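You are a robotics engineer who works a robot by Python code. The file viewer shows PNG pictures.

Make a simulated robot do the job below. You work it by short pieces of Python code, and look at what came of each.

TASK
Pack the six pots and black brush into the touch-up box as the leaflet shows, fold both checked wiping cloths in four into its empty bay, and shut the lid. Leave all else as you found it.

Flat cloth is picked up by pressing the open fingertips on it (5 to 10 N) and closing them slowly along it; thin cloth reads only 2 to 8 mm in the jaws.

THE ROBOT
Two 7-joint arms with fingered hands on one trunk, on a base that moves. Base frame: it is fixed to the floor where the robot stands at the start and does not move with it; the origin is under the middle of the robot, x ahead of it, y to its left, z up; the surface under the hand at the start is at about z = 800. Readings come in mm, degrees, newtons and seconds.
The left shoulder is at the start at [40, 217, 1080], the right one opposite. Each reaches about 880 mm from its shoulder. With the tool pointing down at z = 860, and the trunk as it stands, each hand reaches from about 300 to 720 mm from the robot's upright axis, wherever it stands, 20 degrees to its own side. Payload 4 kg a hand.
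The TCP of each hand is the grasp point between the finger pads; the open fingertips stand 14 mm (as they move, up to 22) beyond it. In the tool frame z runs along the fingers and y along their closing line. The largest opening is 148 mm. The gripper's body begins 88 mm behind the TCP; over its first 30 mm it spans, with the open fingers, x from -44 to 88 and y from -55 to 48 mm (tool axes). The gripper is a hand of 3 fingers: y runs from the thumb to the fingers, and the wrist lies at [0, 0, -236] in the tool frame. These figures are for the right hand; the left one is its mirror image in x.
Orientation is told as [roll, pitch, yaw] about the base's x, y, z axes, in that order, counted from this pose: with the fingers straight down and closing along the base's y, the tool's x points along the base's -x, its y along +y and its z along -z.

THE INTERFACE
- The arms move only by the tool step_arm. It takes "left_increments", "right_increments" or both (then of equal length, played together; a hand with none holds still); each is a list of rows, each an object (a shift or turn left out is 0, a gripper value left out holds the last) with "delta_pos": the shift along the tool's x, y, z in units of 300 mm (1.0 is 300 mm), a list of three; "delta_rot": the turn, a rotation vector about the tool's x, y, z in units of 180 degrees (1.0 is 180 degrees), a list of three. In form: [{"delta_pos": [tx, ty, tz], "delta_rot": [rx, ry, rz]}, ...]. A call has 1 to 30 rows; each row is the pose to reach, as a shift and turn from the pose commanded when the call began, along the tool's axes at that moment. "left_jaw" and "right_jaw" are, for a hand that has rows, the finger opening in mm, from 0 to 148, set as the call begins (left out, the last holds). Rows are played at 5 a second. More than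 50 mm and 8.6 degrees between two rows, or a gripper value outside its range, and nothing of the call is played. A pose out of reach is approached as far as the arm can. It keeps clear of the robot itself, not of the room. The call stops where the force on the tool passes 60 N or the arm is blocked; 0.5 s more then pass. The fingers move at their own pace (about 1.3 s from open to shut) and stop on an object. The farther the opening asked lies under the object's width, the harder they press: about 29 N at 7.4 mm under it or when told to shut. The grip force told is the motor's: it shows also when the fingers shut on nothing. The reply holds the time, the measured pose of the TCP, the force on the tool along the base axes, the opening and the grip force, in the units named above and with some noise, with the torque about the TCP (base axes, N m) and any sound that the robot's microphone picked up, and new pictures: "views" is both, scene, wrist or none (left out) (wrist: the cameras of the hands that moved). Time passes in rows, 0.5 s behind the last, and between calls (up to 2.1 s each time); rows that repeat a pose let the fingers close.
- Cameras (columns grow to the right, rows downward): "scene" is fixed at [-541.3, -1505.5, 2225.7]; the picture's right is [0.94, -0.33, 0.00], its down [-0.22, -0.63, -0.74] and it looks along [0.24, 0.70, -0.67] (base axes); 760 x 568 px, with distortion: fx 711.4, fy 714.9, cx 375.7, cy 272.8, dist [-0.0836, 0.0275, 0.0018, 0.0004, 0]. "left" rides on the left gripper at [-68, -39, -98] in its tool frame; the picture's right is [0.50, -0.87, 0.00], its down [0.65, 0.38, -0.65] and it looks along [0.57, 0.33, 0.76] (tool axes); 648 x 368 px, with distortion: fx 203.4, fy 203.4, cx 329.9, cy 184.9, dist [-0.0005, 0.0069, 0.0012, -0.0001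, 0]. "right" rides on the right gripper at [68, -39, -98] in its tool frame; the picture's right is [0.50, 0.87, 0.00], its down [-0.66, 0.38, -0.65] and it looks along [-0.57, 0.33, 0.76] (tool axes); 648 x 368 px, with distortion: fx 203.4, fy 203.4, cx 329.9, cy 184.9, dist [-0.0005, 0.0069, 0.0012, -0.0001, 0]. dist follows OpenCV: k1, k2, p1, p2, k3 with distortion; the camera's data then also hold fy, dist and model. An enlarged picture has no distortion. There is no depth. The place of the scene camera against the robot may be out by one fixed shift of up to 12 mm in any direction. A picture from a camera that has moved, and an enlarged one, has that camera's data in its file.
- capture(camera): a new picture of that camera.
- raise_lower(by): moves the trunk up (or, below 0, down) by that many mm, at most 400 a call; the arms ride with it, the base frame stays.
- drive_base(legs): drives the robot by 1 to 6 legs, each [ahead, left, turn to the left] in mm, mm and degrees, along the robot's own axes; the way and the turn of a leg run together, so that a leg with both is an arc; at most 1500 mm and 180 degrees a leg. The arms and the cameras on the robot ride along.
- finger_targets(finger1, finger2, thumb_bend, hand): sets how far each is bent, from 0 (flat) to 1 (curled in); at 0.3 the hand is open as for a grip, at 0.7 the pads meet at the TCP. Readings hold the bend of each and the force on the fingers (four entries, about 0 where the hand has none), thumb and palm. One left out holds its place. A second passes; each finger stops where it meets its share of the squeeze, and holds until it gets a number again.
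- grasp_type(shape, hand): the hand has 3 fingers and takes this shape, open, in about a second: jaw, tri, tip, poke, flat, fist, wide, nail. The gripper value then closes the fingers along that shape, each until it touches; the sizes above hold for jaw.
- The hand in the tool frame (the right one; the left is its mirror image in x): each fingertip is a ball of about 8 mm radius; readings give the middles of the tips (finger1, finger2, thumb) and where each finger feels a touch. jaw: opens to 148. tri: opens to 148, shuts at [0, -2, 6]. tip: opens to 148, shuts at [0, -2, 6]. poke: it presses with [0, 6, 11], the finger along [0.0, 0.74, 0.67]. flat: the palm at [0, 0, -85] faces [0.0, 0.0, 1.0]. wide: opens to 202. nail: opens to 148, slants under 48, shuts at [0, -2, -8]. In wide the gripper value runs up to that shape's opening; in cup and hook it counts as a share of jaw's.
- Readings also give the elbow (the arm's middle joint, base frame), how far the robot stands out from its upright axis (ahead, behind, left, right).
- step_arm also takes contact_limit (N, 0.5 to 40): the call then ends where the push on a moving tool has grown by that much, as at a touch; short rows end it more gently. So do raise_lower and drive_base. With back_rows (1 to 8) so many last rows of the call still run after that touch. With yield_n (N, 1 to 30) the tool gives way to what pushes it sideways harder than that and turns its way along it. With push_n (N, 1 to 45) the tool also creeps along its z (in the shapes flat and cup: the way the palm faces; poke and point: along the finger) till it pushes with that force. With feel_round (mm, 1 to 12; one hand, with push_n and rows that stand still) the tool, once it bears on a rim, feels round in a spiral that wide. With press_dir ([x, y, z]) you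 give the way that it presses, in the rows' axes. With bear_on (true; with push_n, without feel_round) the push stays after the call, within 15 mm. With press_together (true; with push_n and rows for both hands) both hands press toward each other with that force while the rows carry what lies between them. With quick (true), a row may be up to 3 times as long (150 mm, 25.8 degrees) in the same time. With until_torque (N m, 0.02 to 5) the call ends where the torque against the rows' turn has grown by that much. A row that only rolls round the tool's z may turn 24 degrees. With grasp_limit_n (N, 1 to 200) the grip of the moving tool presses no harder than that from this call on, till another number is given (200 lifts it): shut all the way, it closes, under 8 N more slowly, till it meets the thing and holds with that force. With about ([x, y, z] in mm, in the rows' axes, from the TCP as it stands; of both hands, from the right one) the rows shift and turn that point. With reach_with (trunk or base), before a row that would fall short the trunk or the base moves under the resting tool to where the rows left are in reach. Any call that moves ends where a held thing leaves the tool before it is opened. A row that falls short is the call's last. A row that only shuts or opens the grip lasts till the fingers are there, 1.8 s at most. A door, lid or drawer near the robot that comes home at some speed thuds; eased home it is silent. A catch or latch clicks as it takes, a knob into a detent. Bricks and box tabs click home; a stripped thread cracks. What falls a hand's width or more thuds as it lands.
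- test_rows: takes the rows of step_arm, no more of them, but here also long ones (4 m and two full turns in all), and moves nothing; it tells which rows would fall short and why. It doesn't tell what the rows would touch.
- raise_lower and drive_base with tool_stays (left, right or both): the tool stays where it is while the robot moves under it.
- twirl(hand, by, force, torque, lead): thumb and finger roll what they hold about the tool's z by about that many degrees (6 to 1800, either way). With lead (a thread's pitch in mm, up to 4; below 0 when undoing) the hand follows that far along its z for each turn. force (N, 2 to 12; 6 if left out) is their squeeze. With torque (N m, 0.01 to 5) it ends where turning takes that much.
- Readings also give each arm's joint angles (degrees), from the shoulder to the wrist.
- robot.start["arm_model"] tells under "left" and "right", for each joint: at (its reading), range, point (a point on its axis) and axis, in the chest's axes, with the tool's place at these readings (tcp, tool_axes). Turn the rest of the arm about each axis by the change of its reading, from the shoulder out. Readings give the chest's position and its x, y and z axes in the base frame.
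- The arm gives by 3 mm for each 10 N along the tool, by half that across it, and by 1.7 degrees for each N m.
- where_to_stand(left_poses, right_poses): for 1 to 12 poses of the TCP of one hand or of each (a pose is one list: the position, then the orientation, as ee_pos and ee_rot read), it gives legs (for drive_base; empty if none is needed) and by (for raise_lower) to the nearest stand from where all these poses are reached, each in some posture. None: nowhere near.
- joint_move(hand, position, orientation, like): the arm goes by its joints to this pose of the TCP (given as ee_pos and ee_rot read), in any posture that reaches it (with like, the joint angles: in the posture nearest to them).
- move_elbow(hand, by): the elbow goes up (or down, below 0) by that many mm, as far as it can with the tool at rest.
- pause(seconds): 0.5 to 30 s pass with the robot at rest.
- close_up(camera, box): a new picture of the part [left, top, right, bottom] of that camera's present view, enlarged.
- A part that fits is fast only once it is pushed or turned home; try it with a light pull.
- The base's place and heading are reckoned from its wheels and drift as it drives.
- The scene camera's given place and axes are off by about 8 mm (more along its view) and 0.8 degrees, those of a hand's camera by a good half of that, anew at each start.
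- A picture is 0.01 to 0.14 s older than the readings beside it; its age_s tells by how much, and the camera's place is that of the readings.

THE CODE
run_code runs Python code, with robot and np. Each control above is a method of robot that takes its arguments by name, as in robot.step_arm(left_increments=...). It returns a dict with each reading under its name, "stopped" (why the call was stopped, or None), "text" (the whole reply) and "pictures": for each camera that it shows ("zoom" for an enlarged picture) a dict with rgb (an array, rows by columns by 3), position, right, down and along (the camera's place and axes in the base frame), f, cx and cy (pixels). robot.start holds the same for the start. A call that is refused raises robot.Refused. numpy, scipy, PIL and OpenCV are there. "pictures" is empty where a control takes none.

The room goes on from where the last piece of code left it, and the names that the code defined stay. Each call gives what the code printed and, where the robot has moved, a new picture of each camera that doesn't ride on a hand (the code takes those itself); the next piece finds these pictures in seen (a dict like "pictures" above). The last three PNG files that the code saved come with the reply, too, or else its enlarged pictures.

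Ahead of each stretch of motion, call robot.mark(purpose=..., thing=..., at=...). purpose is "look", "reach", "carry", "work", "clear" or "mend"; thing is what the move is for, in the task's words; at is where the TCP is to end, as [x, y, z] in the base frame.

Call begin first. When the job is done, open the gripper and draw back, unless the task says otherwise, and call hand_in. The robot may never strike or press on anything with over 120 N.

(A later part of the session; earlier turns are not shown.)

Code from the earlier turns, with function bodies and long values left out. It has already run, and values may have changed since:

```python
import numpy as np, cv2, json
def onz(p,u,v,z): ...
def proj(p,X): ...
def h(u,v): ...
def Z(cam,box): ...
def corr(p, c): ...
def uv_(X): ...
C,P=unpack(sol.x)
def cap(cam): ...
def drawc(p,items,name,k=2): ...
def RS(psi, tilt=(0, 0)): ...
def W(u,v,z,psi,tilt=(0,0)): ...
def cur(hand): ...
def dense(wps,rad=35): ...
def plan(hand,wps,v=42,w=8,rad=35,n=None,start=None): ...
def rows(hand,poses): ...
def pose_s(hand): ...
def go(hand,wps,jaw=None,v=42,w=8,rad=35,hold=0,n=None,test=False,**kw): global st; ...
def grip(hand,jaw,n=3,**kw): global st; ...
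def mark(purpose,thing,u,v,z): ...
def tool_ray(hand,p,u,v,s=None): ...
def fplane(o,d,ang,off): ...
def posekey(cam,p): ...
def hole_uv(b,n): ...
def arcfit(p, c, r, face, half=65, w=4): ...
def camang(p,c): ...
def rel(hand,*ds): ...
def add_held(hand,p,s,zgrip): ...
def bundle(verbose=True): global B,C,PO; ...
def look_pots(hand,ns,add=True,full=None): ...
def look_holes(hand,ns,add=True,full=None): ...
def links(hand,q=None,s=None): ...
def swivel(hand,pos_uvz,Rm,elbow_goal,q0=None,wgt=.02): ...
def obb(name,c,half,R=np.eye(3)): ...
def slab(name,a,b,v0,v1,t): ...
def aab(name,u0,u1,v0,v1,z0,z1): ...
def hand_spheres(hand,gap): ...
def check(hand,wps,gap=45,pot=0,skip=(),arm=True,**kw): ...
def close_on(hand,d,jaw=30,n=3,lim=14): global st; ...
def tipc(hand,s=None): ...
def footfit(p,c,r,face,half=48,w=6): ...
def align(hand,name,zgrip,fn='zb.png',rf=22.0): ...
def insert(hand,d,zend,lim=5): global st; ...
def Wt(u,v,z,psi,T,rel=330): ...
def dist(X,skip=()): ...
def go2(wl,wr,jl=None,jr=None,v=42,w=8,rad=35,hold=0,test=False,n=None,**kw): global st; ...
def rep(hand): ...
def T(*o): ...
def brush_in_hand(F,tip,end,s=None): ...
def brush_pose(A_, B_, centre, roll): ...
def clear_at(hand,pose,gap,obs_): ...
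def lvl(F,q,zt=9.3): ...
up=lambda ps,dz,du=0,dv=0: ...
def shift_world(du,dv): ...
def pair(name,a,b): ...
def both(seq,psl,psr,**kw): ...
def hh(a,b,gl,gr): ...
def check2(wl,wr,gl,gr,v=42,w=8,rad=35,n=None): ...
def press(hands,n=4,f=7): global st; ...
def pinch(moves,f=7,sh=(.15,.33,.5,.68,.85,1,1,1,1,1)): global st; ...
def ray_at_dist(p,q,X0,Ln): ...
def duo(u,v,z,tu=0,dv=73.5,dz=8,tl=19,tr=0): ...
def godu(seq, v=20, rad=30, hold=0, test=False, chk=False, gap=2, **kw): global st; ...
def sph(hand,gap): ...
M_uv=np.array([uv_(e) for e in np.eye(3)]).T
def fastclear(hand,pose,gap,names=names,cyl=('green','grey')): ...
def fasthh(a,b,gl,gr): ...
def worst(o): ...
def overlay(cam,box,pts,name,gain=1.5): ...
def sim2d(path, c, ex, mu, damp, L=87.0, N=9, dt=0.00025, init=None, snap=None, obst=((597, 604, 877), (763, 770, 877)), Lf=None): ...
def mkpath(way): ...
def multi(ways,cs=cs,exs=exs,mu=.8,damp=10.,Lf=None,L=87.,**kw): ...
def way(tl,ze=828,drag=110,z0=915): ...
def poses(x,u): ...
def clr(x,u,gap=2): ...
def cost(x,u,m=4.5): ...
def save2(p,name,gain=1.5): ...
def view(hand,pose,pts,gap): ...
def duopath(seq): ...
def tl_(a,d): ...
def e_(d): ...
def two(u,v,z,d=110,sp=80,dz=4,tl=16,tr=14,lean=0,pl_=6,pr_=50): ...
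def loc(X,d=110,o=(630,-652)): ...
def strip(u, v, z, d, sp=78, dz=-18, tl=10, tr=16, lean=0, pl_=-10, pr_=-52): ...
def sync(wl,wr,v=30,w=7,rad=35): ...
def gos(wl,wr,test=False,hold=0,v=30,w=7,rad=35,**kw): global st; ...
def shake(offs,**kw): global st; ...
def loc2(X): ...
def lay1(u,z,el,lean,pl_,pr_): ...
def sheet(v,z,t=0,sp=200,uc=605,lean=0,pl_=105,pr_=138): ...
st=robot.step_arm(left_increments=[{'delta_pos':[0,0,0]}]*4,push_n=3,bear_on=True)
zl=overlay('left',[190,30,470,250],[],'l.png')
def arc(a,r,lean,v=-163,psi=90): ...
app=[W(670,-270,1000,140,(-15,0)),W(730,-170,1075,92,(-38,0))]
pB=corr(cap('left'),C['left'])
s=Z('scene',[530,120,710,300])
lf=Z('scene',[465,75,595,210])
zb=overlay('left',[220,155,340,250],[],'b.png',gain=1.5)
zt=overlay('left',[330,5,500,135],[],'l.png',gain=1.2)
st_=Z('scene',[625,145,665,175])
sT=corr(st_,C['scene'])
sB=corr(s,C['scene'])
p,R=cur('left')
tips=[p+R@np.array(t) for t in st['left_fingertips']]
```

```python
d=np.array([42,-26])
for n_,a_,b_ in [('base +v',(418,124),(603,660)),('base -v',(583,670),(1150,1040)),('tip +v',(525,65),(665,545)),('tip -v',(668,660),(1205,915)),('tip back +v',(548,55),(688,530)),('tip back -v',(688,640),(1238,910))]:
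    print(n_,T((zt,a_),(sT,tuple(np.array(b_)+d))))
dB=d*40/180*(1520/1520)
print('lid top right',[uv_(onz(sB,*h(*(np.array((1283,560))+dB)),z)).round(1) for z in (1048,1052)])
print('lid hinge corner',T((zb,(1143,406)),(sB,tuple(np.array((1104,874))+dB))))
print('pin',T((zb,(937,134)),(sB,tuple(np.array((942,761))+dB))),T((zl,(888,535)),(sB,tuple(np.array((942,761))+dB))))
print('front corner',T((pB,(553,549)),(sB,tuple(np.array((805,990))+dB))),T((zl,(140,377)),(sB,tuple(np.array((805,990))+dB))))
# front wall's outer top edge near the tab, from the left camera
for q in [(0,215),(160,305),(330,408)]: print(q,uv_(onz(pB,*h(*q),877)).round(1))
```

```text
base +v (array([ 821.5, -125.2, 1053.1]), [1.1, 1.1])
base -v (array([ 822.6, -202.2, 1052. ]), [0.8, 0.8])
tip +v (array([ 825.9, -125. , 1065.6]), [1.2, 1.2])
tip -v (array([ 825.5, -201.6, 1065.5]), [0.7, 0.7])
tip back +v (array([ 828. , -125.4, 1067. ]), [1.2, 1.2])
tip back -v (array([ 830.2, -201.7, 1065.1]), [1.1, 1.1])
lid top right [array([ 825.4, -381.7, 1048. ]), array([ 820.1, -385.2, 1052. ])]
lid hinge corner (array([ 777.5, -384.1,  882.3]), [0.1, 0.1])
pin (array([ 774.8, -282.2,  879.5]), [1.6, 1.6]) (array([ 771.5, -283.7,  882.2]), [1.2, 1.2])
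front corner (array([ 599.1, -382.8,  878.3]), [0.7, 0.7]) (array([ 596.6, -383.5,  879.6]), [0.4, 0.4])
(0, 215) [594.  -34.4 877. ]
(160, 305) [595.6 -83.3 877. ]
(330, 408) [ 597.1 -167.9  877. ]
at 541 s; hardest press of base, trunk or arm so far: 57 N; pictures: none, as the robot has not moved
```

```python
print('wall foot',[uv_(onz(pB,*h(*q),800)).round(1) for q in [(762,436),(805,520)]])
H=np.array([777.,879.]); G=44; rho=8+G/2-.5
def lidpose(a,L,rp,n_p,v=-163.5):
    a=np.radians(a); l=np.radians(L); er=np.array([-np.cos(a),np.sin(a)]); en=np.array([np.sin(a),np.cos(a)])
    P=H+rp*er+n_p*en; X=P-6*np.array([np.sin(l),-np.cos(l)])+rho/2*np.array([np.cos(l),np.sin(l)])
    return W(X[0],v,X[1],90,(-L,0))
def lidclear(pose,a,gap=G):
    X,r=sph('left',gap); P=(M_uv@(pose[0][:,None]+pose[1]@X.T)).T; a=np.radians(a)
    rr=-(P[:,0]-H[0])*np.cos(a)+(P[:,2]-H[1])*np.sin(a); nn=(P[:,0]-H[0])*np.sin(a)+(P[:,2]-H[1])*np.cos(a)
    d=np.hypot(np.maximum(rr-194.5,0),np.maximum(np.abs(nn-3)-3,0))-r
    fw=np.hypot(np.maximum(np.abs(P[:,0]-601)-4,0),np.maximum(P[:,2]-877,0))-r
    return dict(inner=round(d[nn<3].min(),1),outer=round(d[nn>=3].min(),1),wall=round((871-P[:,0]-r).min(),1),front=round(fw.min(),1),shelf=round((P[:,2]-r-800).min(),1))
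sched=[(104.5,37,181,-11.3),(104.5,37,154,-11.3),(96,45,154,-11),(88,52,154,-10),(74,56,159,-9),(60,58,167,-8),(45,60,177,-8),(30,62,186,-8),(15,64,190,-8),(7,65,191,-8),(0,65,191,-8)]
for s_ in sched: ps=lidpose(*s_); print(s_,uv_(ps[0]).round(1),lidclear(ps,s_[0]))
print(robot.test_rows(left_increments=rows('left',[lidpose(*s_) for s_ in sched]+[lidpose(0,65,191,-24),lidpose(0,62,240,-15)]))['text'])
```

```text
wall foot [array([ 877.1, -611.2,  800. ]), array([ 868.1, -885. ,  800. ])]
(104.5, 37, 181, -11.3) [ 819.5 -163.5 1070.7] {'inner': np.float64(2.6), 'outer': np.float64(14.5), 'wall': np.float64(16.2), 'front': np.float64(256.1), 'shelf': np.float64(248.7)}
(104.5, 37, 154, -11.3) [ 812.8 -163.5 1044.6] {'inner': np.float64(2.6), 'outer': np.float64(-1.2), 'wall': np.float64(22.9), 'front': np.float64(232.3), 'shelf': np.float64(222.6)}
(96, 45, 154, -11) [ 788.3 -163.5 1048. ] {'inner': np.float64(2.3), 'outer': np.float64(-0.8), 'wall': np.float64(49.4), 'front': np.float64(213.3), 'shelf': np.float64(225.0)}
(88, 52, 154, -10) [ 766.  -163.5 1047.9] {'inner': np.float64(1.3), 'outer': np.float64(0.3), 'wall': np.float64(73.9), 'front': np.float64(195.1), 'shelf': np.float64(224.3)}
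(74, 56, 159, -9) [ 727.8 -163.5 1044.9] {'inner': np.float64(0.3), 'outer': np.float64(8.1), 'wall': np.float64(113.5), 'front': np.float64(171.4), 'shelf': np.float64(220.9)}
(60, 58, 167, -8) [ 689.3 -163.5 1035.3] {'inner': np.float64(-0.7), 'outer': np.float64(16.1), 'wall': np.float64(152.7), 'front': np.float64(146.5), 'shelf': np.float64(210.5)}
(45, 60, 177, -8) [ 648.4 -163.5 1014.3] {'inner': np.float64(-0.7), 'outer': np.float64(19.8), 'wall': np.float64(194.4), 'front': np.float64(113.7), 'shelf': np.float64(188.8)}
(30, 62, 186, -8) [ 613.5 -163.5  980.9] {'inner': np.float64(-0.7), 'outer': np.float64(21.2), 'wall': np.float64(230.0), 'front': np.float64(77.8), 'shelf': np.float64(154.7)}
(15, 64, 190, -8) [ 592.5 -163.5  936.3] {'inner': np.float64(-0.7), 'outer': np.float64(20.4), 'wall': np.float64(251.9), 'front': np.float64(35.5), 'shelf': np.float64(109.4)}
(7, 65, 191, -8) [ 587.2 -163.5  910.2] {'inner': np.float64(-0.7), 'outer': np.float64(19.1), 'wall': np.float64(257.6), 'front': np.float64(11.9), 'shelf': np.float64(82.9)}
(0, 65, 191, -8) [ 586.8 -163.5  886.9] {'inner': np.float64(-0.7), 'outer': np.float64(17.2), 'wall': np.float64(258.0), 'front': np.float64(2.4), 'shelf': np.float64(59.6)}
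left hand would fall short: row 12 (row 12: joint 3, 5 at its end (1 is at the shoulder); short by 17.0 mm and 0.0 degrees; another posture of the arm reaches the last pose; with reach_with the robot looks for a place from which the rows are in reach)
left fingertips at the last pose, as now bent (base frame): [[552.0, -71.0, 865.0], [558.0, -116.0, 865.0], [574.0, -91.0, 900.0]]
at 541 s; hardest press of base, trunk or arm so far: 57 N; pictures: scene
```

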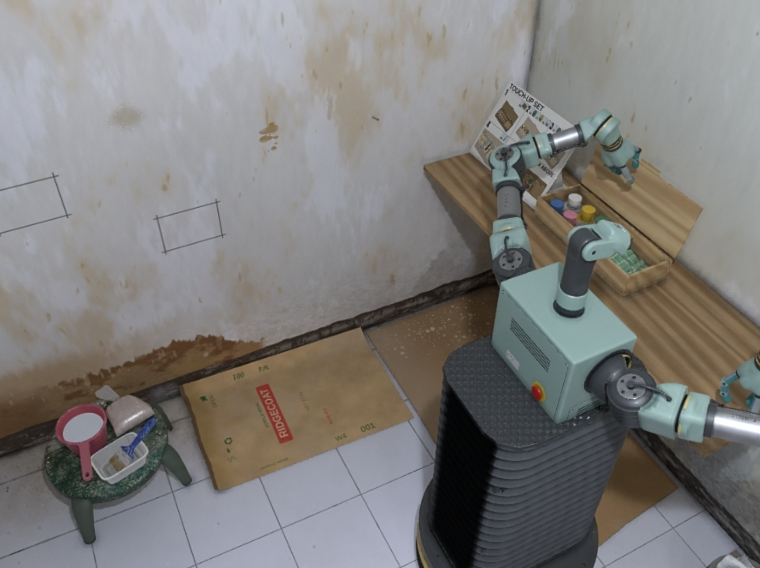

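```python
G=48; rho=8+G/2-.5
sched=[(104.5,37,180,-12),(104.5,37,153,-12),(96,45,152,-12),(88,52,152,-10.5),(74,55,157,-9),(60,56,166,-8.5),(45,56,177,-8.5),(30,56,186,-8.5),(15,56,190,-8.5),(7,55,191,-8.5),(0,55,191,-8.5)]
for s_ in sched: ps=lidpose(*s_); print(s_,uv_(ps[0]).round(1),{k:float(x) for k,x in lidclear(ps,s_[0],G).items()})
t=robot.test_rows(left_increments=rows('left',[lidpose(*s_) for s_ in sched]+[lidpose(0,55,192,-26),lidpose(0,50,240,-15),W(500,-230,960,90,(-25,0))]))['text']; print(t)
pre=[W(790,-164,1074,90,(-37,0)),lidpose(*sched[0])]
for p_ in plan('left',pre,v=22,rad=10): print(uv_(p_[0]).round(),{k:float(x) for k,x in lidclear(p_,104.5,G).items()})
```

```text
(104.5, 37, 180, -12) [ 819.4 -163.5 1070.5] {'inner': 3.3, 'outer': 16.2, 'wall': 14.7, 'front': 255.3, 'shelf': 247.9}
(104.5, 37, 153, -12) [ 812.7 -163.5 1044.4] {'inner': 3.3, 'outer': 0.1, 'wall': 21.5, 'front': 231.6, 'shelf': 221.8}
(96, 45, 152, -12) [ 787.8 -163.5 1046.8] {'inner': 3.3, 'outer': -0.1, 'wall': 48.5, 'front': 211.7, 'shelf': 223.1}
(88, 52, 152, -10.5) [ 766.2 -163.5 1046.6] {'inner': 1.8, 'outer': 1.5, 'wall': 72.5, 'front': 193.8, 'shelf': 222.2}
(74, 55, 157, -9) [ 729.2 -163.5 1043.8] {'inner': 0.3, 'outer': 10.0, 'wall': 110.6, 'front': 171.3, 'shelf': 219.1}
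(60, 56, 166, -8.5) [ 690.5 -163.5 1034.9] {'inner': -0.2, 'outer': 19.0, 'wall': 149.7, 'front': 146.4, 'shelf': 210.2}
(45, 56, 177, -8.5) [ 649.7 -163.5 1014.6] {'inner': -0.2, 'outer': 22.9, 'wall': 190.5, 'front': 114.9, 'shelf': 189.9}
(30, 56, 186, -8.5) [ 615.5 -163.5  981.1] {'inner': -0.2, 'outer': 23.6, 'wall': 224.7, 'front': 79.6, 'shelf': 156.3}
(15, 56, 190, -8.5) [ 595.1 -163.5  936.4] {'inner': -0.2, 'outer': 21.2, 'wall': 245.1, 'front': 35.0, 'shelf': 111.7}
(7, 55, 191, -8.5) [ 590.5 -163.5  910.2] {'inner': -0.2, 'outer': 18.3, 'wall': 249.3, 'front': 11.5, 'shelf': 85.5}
(0, 55, 191, -8.5) [ 590.1 -163.5  886.8] {'inner': -0.6, 'outer': 15.3, 'wall': 249.7, 'front': 2.4, 'shelf': 62.2}
every row is in reach
left fingertips at the last pose, as now bent (base frame): [[514.0, -143.0, 949.0], [520.0, -188.0, 949.0], [552.0, -161.0, 965.0]]
Traceback (most recent call last):
  File "code280", line 6, in <module>
    for p_ in plan('left',pre,v=22,rad=10): print(uv_(p_[0]).round(),{k:float(x) for k,x in lidclear(p_,104.5,G).items()})
                                                                                            ~~~~~~~~^^^^^^^^^^^^
  File "code279", line 12, in lidclear
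    return dict(inner=round(d[nn<3].min(),1),outer=round(d[nn>=3].min(),1),wall=round((871-P[:,0]-r).min(),1),front=round(fw.min(),1),shelf=round((P[:,2]-r-800).min(),1))
                                                         ~~~~~~~~~~~~^^
ValueError: zero-size array to reduction operation minimum which has no identity
at 541 s; hardest press of base, trunk or arm so far: 57 N; pictures: scene
```

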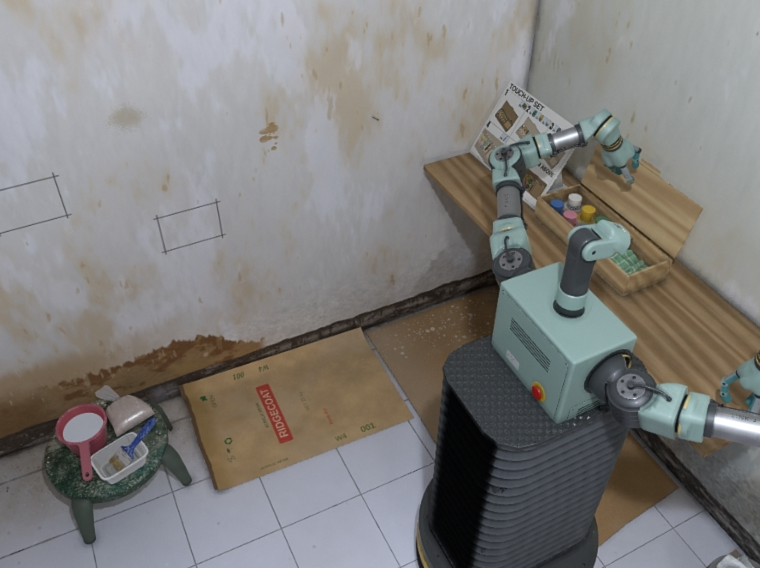

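```python
sched[0]=(104.5,37,178,-12); sched[1]=(104.5,37,154,-11)
pre=[W(790,-164,1073,90,(-37,0)),lidpose(*sched[0])]
print([round(fastclear('left',p_,G,names=['lid'],cyl=())['lid'],1) for p_ in plan('left',pre,v=22,rad=10)])
mark('reach','lid of the touch-up box',813,-163.5,1045)
go('left',pre,jaw=G,v=22,rad=10)
zt=overlay('left',[230,80,450,230],[],'l.png',gain=1.2)
st_=Z('scene',[625,135,685,185]); save2(st_,'s.png',gain=1.3)
p,R=cur('left'); print([uv_(p+R@np.array(t)).round(1) for t in st['left_fingertips']])
```

```text
[58.5, 44.8, 31.7, 25.5, 11.4, 4.5]
left t 544.0 uvz,psi,tilt [ 819.2 -163.1 1069.4] 90.0 [-34.5  -0. ] F [0.5 0.3 0.6] gap 48.5 grip 0.0 ff [0.0, 0.0, 0.0, 0.1, 0.1, 0.1] q [ 109.   48.  -91.   57. -117.   86.  -15.] elbow [ 418. -141. 1159.] stopped None
[array([ 809.8, -135.7, 1055.4]), array([ 809.9, -191.6, 1055.1]), array([ 848.5, -163.5, 1084.2])]
at 544 s; hardest press of base, trunk or arm so far: 57 N; pictures: scene, l.png, s.png
```

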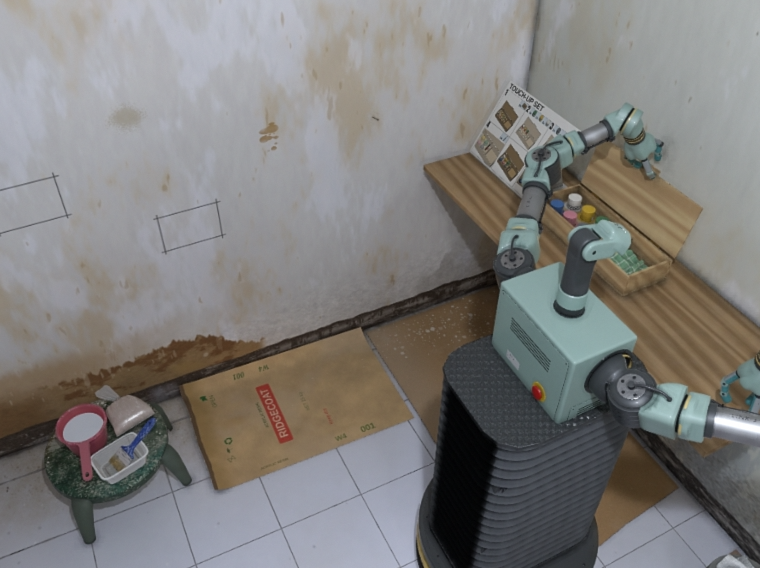

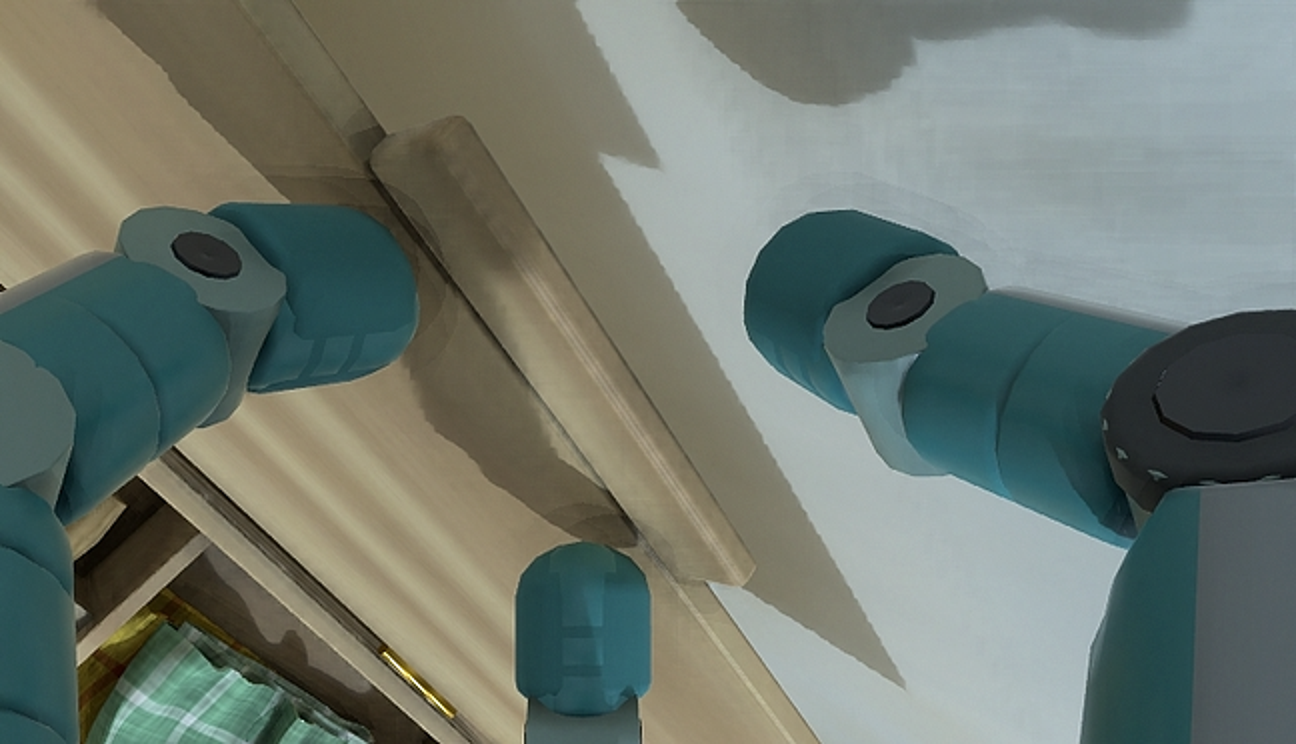

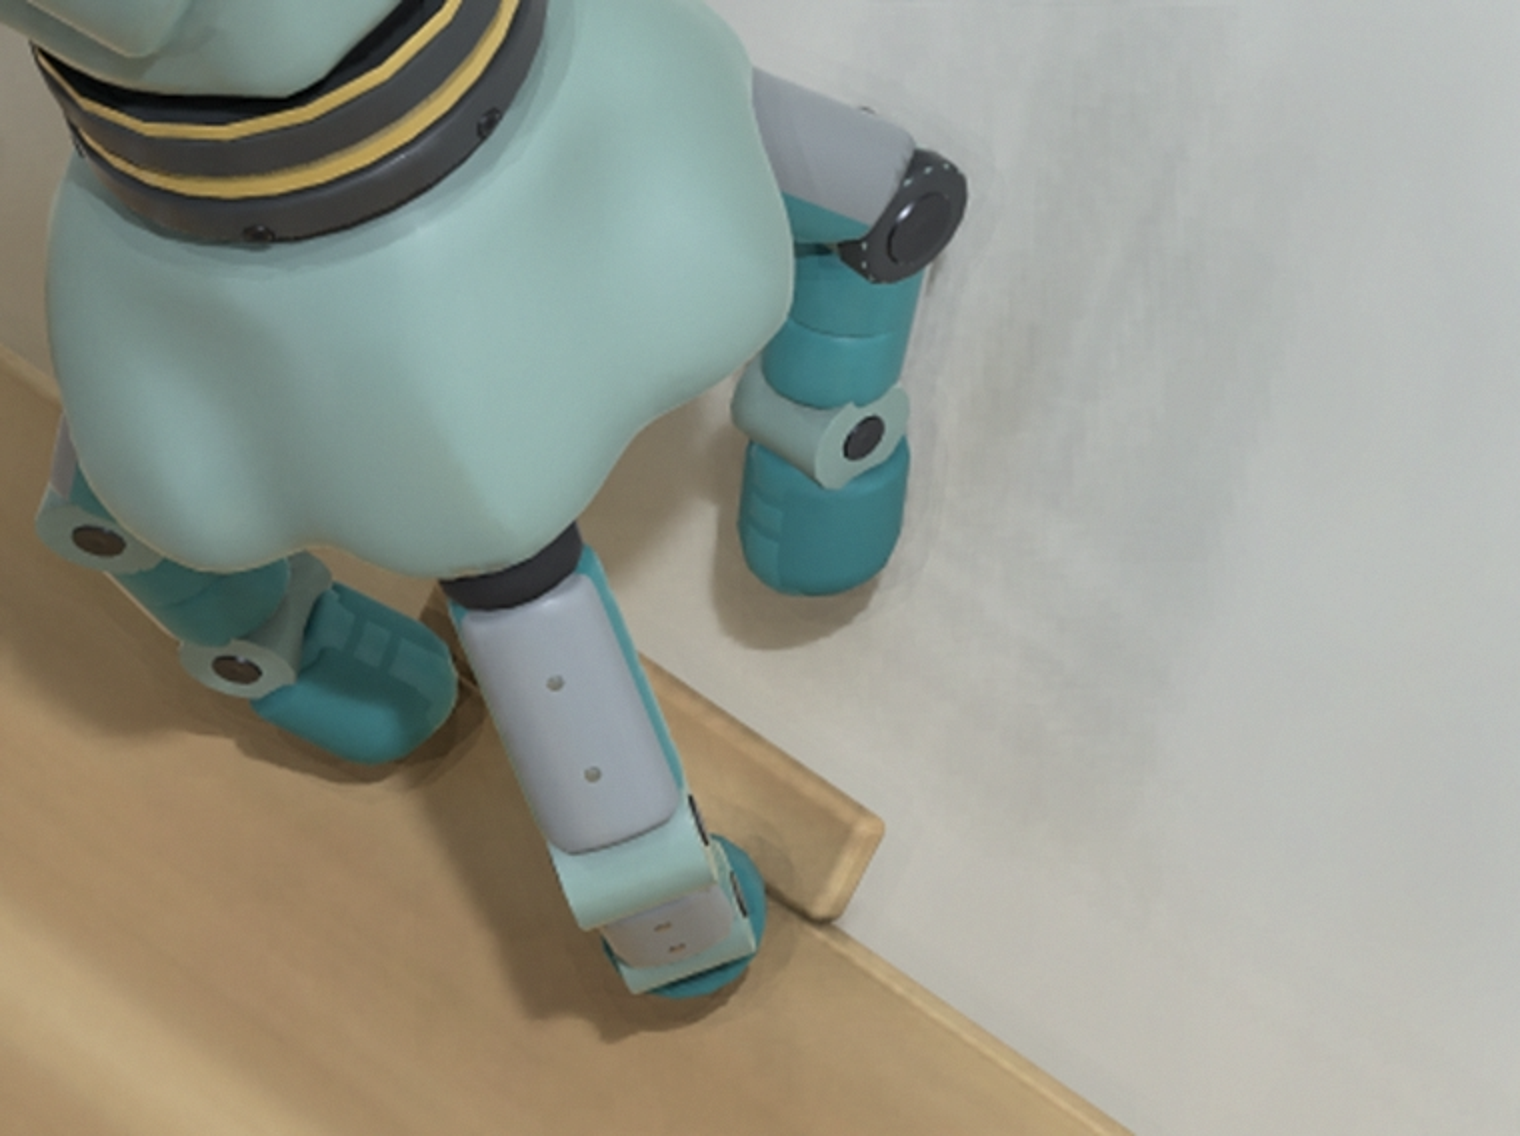

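```python
go('left',[lidpose(104.5,35,147,-11.3)],v=10,contact_limit=5)
print(st['left_finger forces'])
if st['stopped'] is None:
    mark('work','lid of the touch-up box',590,-163.5,887)
    go('left',[lidpose(96,43,147,-11.3),lidpose(88,50,148,-10.5),lidpose(81,53,151,-10),lidpose(74,55,155,-9)],v=12,w=4,rad=15)
zt=overlay('left',[230,80,450,230],[],'l.png',gain=1.2)
st_=Z('scene',[570,115,710,250]); save2(st_,'s.png',gain=1.3)
```

```text
left t 546.0 uvz,psi,tilt [ 812.1 -165.  1036.6] 90.0 [-33.1  -0.2] F [ 0.7 -0.8  0.6] gap 48.9 grip 0.0 ff [0.0, 0.0, 0.0, 0.0, 0.5, 0.0] q [ 107.   50.  -91.   61. -118.   85.  -13.] elbow [ 414. -130. 1144.] stopped None
[0.0, 0.0, 0.0, 0.0, 0.5, 0.0]
left t 548.3 uvz,psi,tilt [ 731.1 -163.6 1043. ] 90.2 [-46.7   0. ] F [-0.3 -0.8 -0.2] gap 47.8 grip 0.0 ff [0.4, 0.1, 0.1, 0.1, 0.0, 0.0] q [ 101.   74.  -84.  102. -130.   67.   16.] elbow [ 294.  -54. 1100.] stopped None
at 548 s; hardest press of base, trunk or arm so far: 57 N; pictures: scene, l.png, s.png
```

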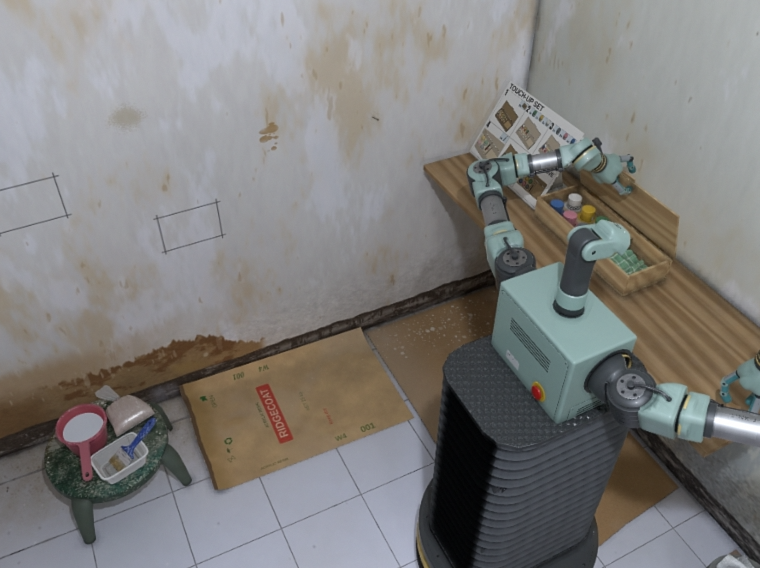

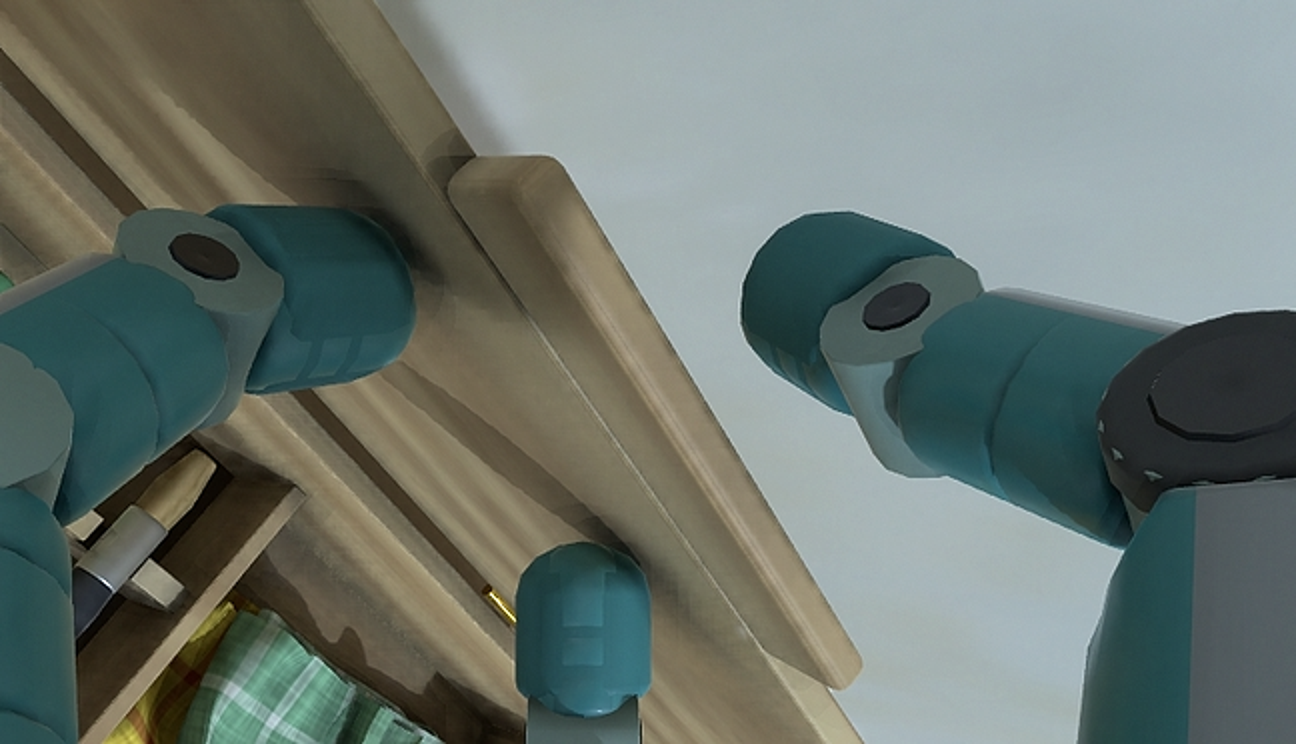

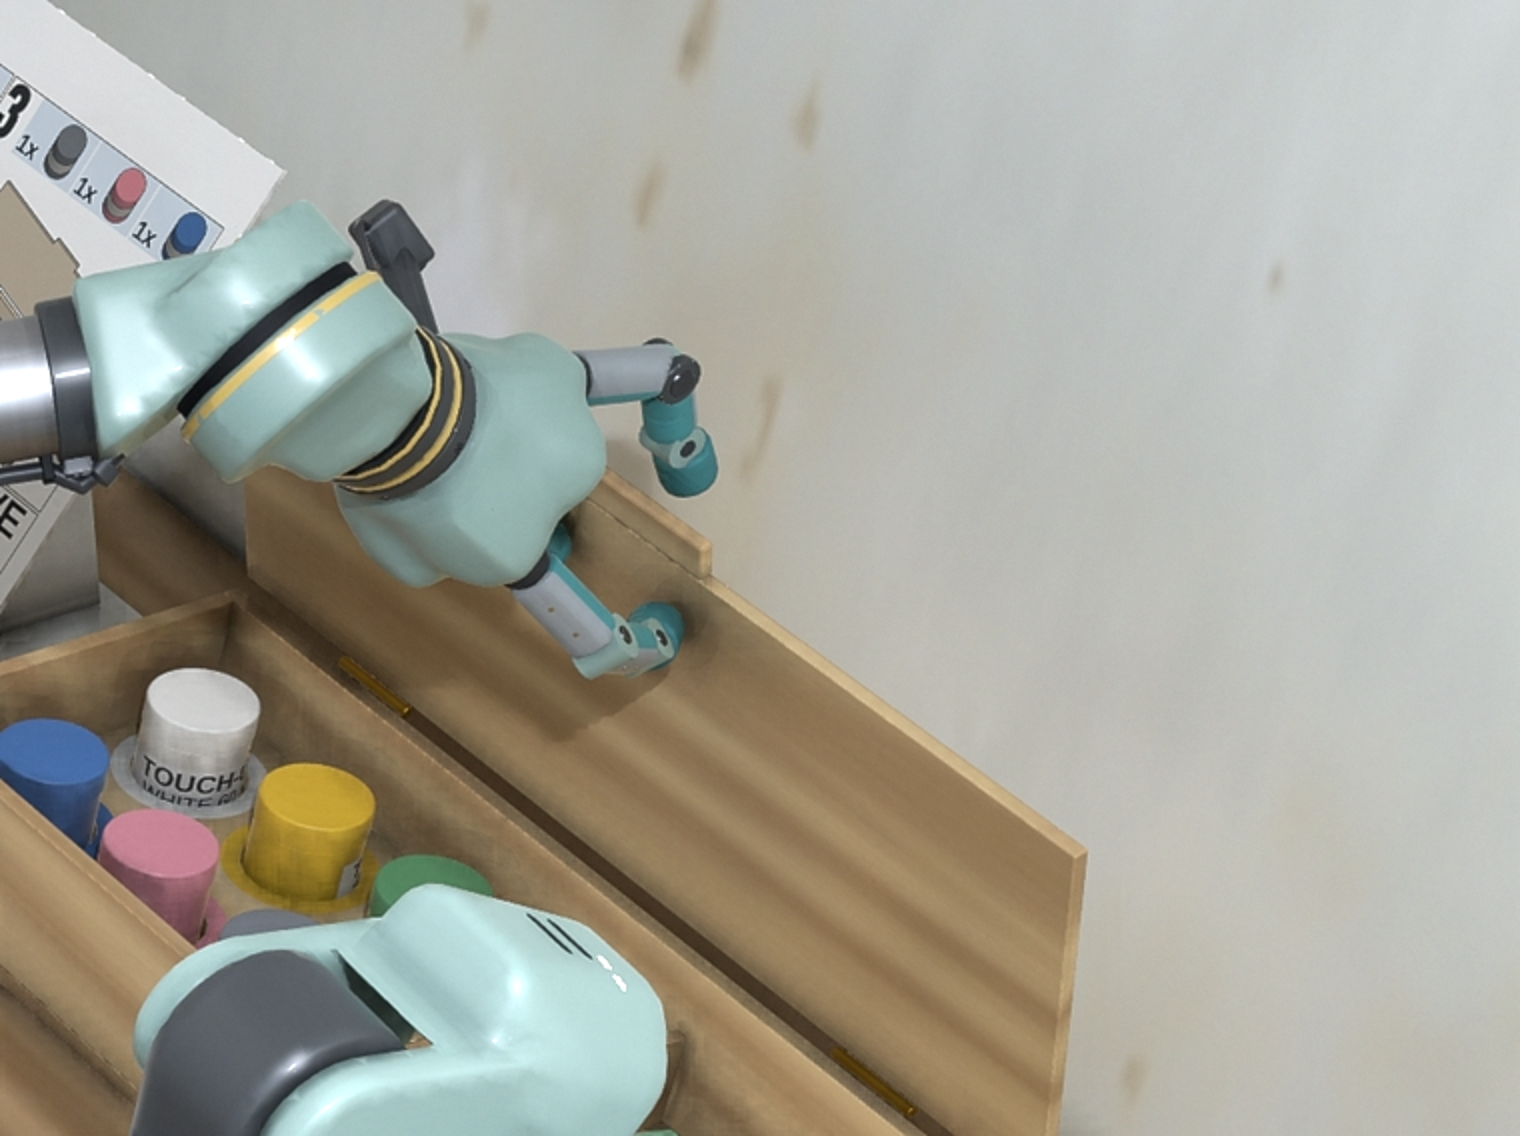

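```python
sC=corr(st_,C['scene']); dC=d*40/140
for n_,a_,b_ in [('tip -v inner',(838,688),(700,546)),('base -v inner',(765,648),(698,576))]:
    X,e=T((zt,a_),(sC,tuple(np.array(b_)+dC))); print(n_,X,e,'r',np.hypot(X[0]-H[0],X[2]-H[1]).round(1),'a',np.degrees(np.arctan2(X[2]-H[1],H[0]-X[0])).round(1))
go('left',[lidpose(60,56,164,-8.5),lidpose(45,56,173,-8.5),lidpose(30,56,181,-8.5),lidpose(20,56,185,-8.5),lidpose(11,55,187,-8.5)],v=18,w=4,rad=25)
zt=overlay('left',[230,80,450,230],[],'l.png',gain=1.2)
st_=Z('scene',[540,160,690,290]); save2(st_,'s.png',gain=1.3)
p,R=cur('left'); print([uv_(p+R@np.array(t)).round(1) for t in st['left_fingertips']])
```

```text
tip -v inner [ 724.  -200.1 1067. ] [0.6, 0.6] r 195.3 a 74.3
base -v inner [ 727.6 -200.2 1053.4] [0.9, 0.9] r 181.3 a 74.2
left t 551.5 uvz,psi,tilt [ 598.1 -162.9  922.9] 89.8 [-47.  -0.] F [-0.8  0.2  0.1] gap 47.9 grip 0.0 ff [0.8, 0.4, 0.0, 0.0, 0.0, 0.0] q [  88.   96.  -92.  129. -146.   52.   39.] elbow [ 164.  -26. 1073.] stopped None
[array([ 593.5, -135.4,  906.7]), array([ 593.3, -189.6,  905.3]), array([ 621. , -163.4,  944.7])]
at 551 s; hardest press of base, trunk or arm so far: 57 N; pictures: scene, l.png, s.png
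```

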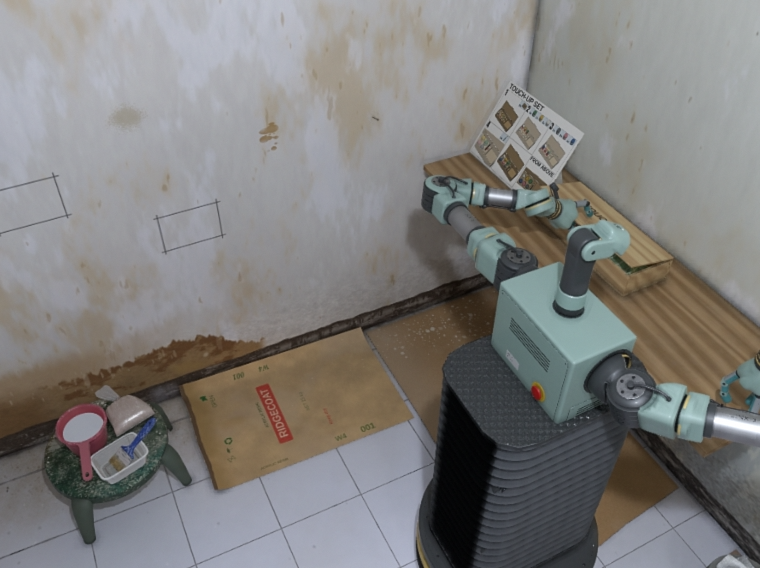

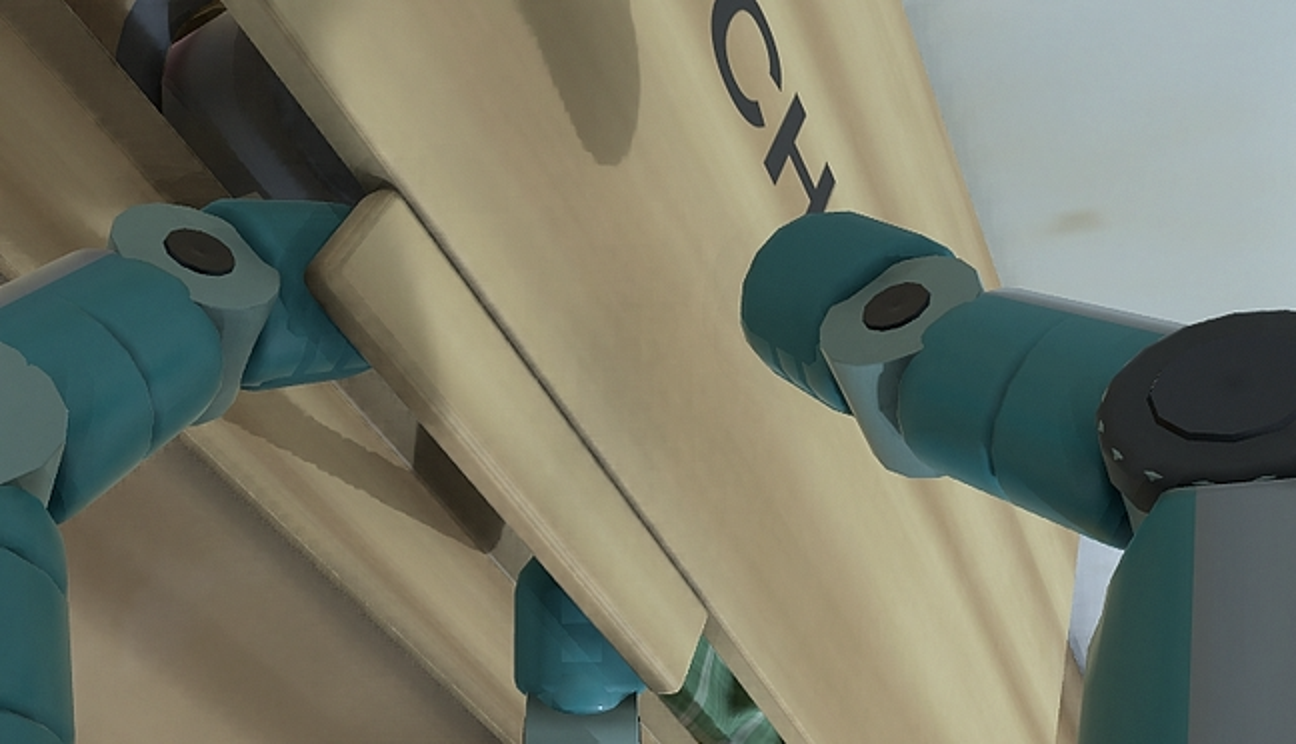

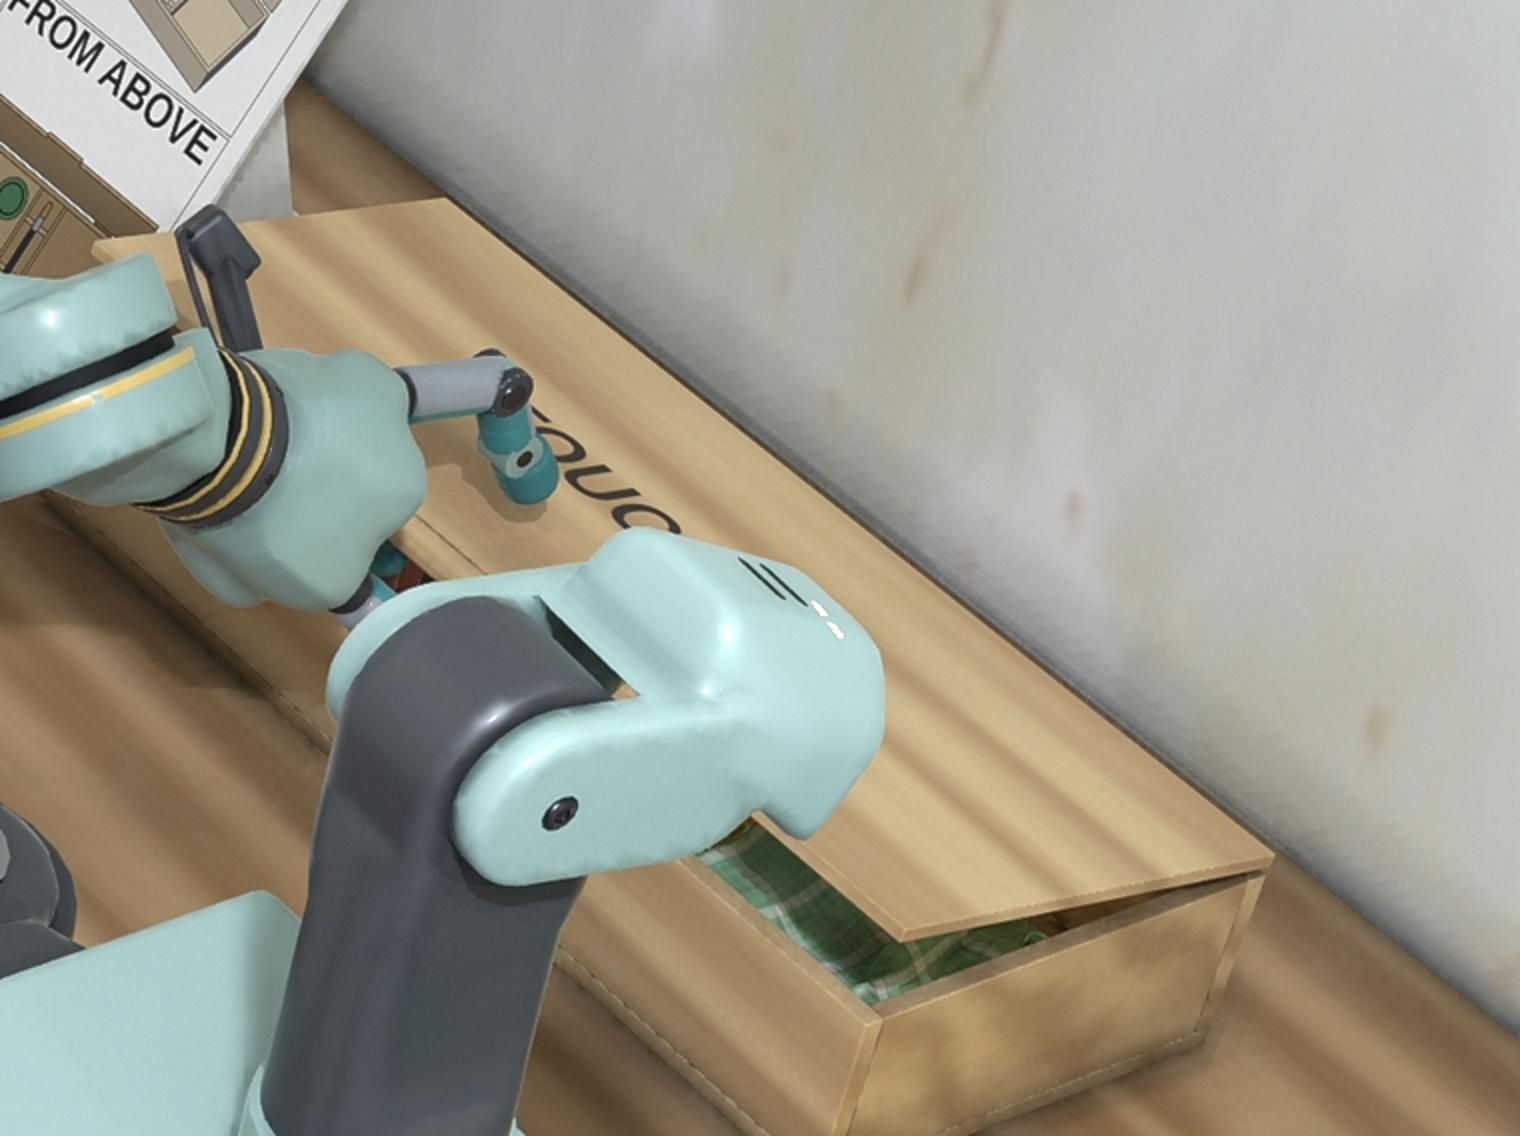

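```python
for q in [(335,383),(412,470),(512,580)]: print('wall edge',uv_(onz(zt,*h(*q),877)).round(1))
for q in [(308,283),(480,500),(655,690)]:
    print('tab lower end',[uv_(onz(zt,*h(*q),z)).round(1) for z in (916,919)])
fin=[lidpose(6,55,191,-8.5),lidpose(2.5,55,191.5,-8.5)]; fin2=[lidpose(0,55,192,-15)]
go('left',fin+fin2,v=6,rad=10,test=True)
```

```text
wall edge [ 598.1 -151.   877. ]
wall edge [ 598.  -170.3  877. ]
wall edge [ 598.1 -199.5  877. ]
tab lower end [array([ 585.8, -126.3,  916. ]), array([ 584.3, -125.4,  919. ])]
tab lower end [array([ 584.4, -159.4,  916. ]), array([ 582.9, -157.5,  919. ])]
tab lower end [array([ 585.8, -203.9,  916. ]), array([ 584.3, -200.6,  919. ])]
10 every row is in reach
left fingertips at the last pose, as now bent (base frame): [[595.0, -59.0, 863.0], [602.0, -114.0, 863.0], [625.0, -84.0, 902.0]]
at 551 s; hardest press of base, trunk or arm so far: 57 N; pictures: scene
```

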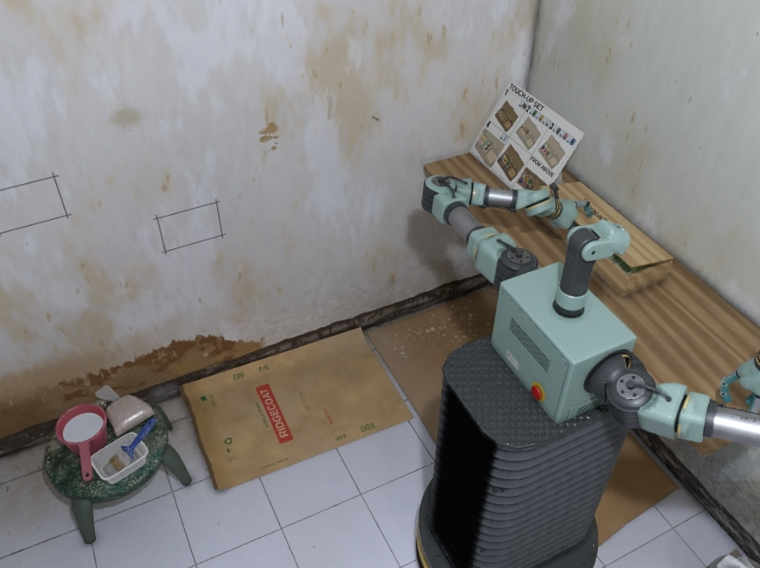

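```python
ps=[lidpose(a_,55,r_,-8.5) for a_,r_ in [(10.2,188),(8.6,189.5),(6.8,190.5),(5.2,191),(3.9,191),(2.8,191),(1.9,191),(1.2,191),(.6,191),(0,191),(-.6,191),(-1.2,191),(-2,191.5)]]
st=robot.step_arm(left_increments=rows('left',ps)); rep('left')
zt=overlay('left',[230,80,450,230],[],'l.png',gain=1.2)
st_=Z('scene',[540,160,690,305]); save2(st_,'s.png',gain=1.3)
p,R=cur('left'); print([uv_(p+R@np.array(t)).round(1) for t in st['left_fingertips']])
```

```text
left t 555.2 uvz,psi,tilt [ 586.7 -163.3  879.1] 90.0 [-46.9   0.1] F [ 0.4 -0.2  0.9] gap 47.2 grip 0.0 ff [0.1, 0.1, 0.0, 0.0, 0.1, 0.0] q [  84.   96.  -98.  129. -157.   45.   49.] elbow [ 159.  -24. 1070.] stopped None
[array([ 582. , -135.9,  862.8]), array([ 582.1, -191.1,  862.5]), array([ 609.6, -163.7,  900.8])]
at 555 s; hardest press of base, trunk or arm so far: 57 N; pictures: scene, l.png, s.png
```

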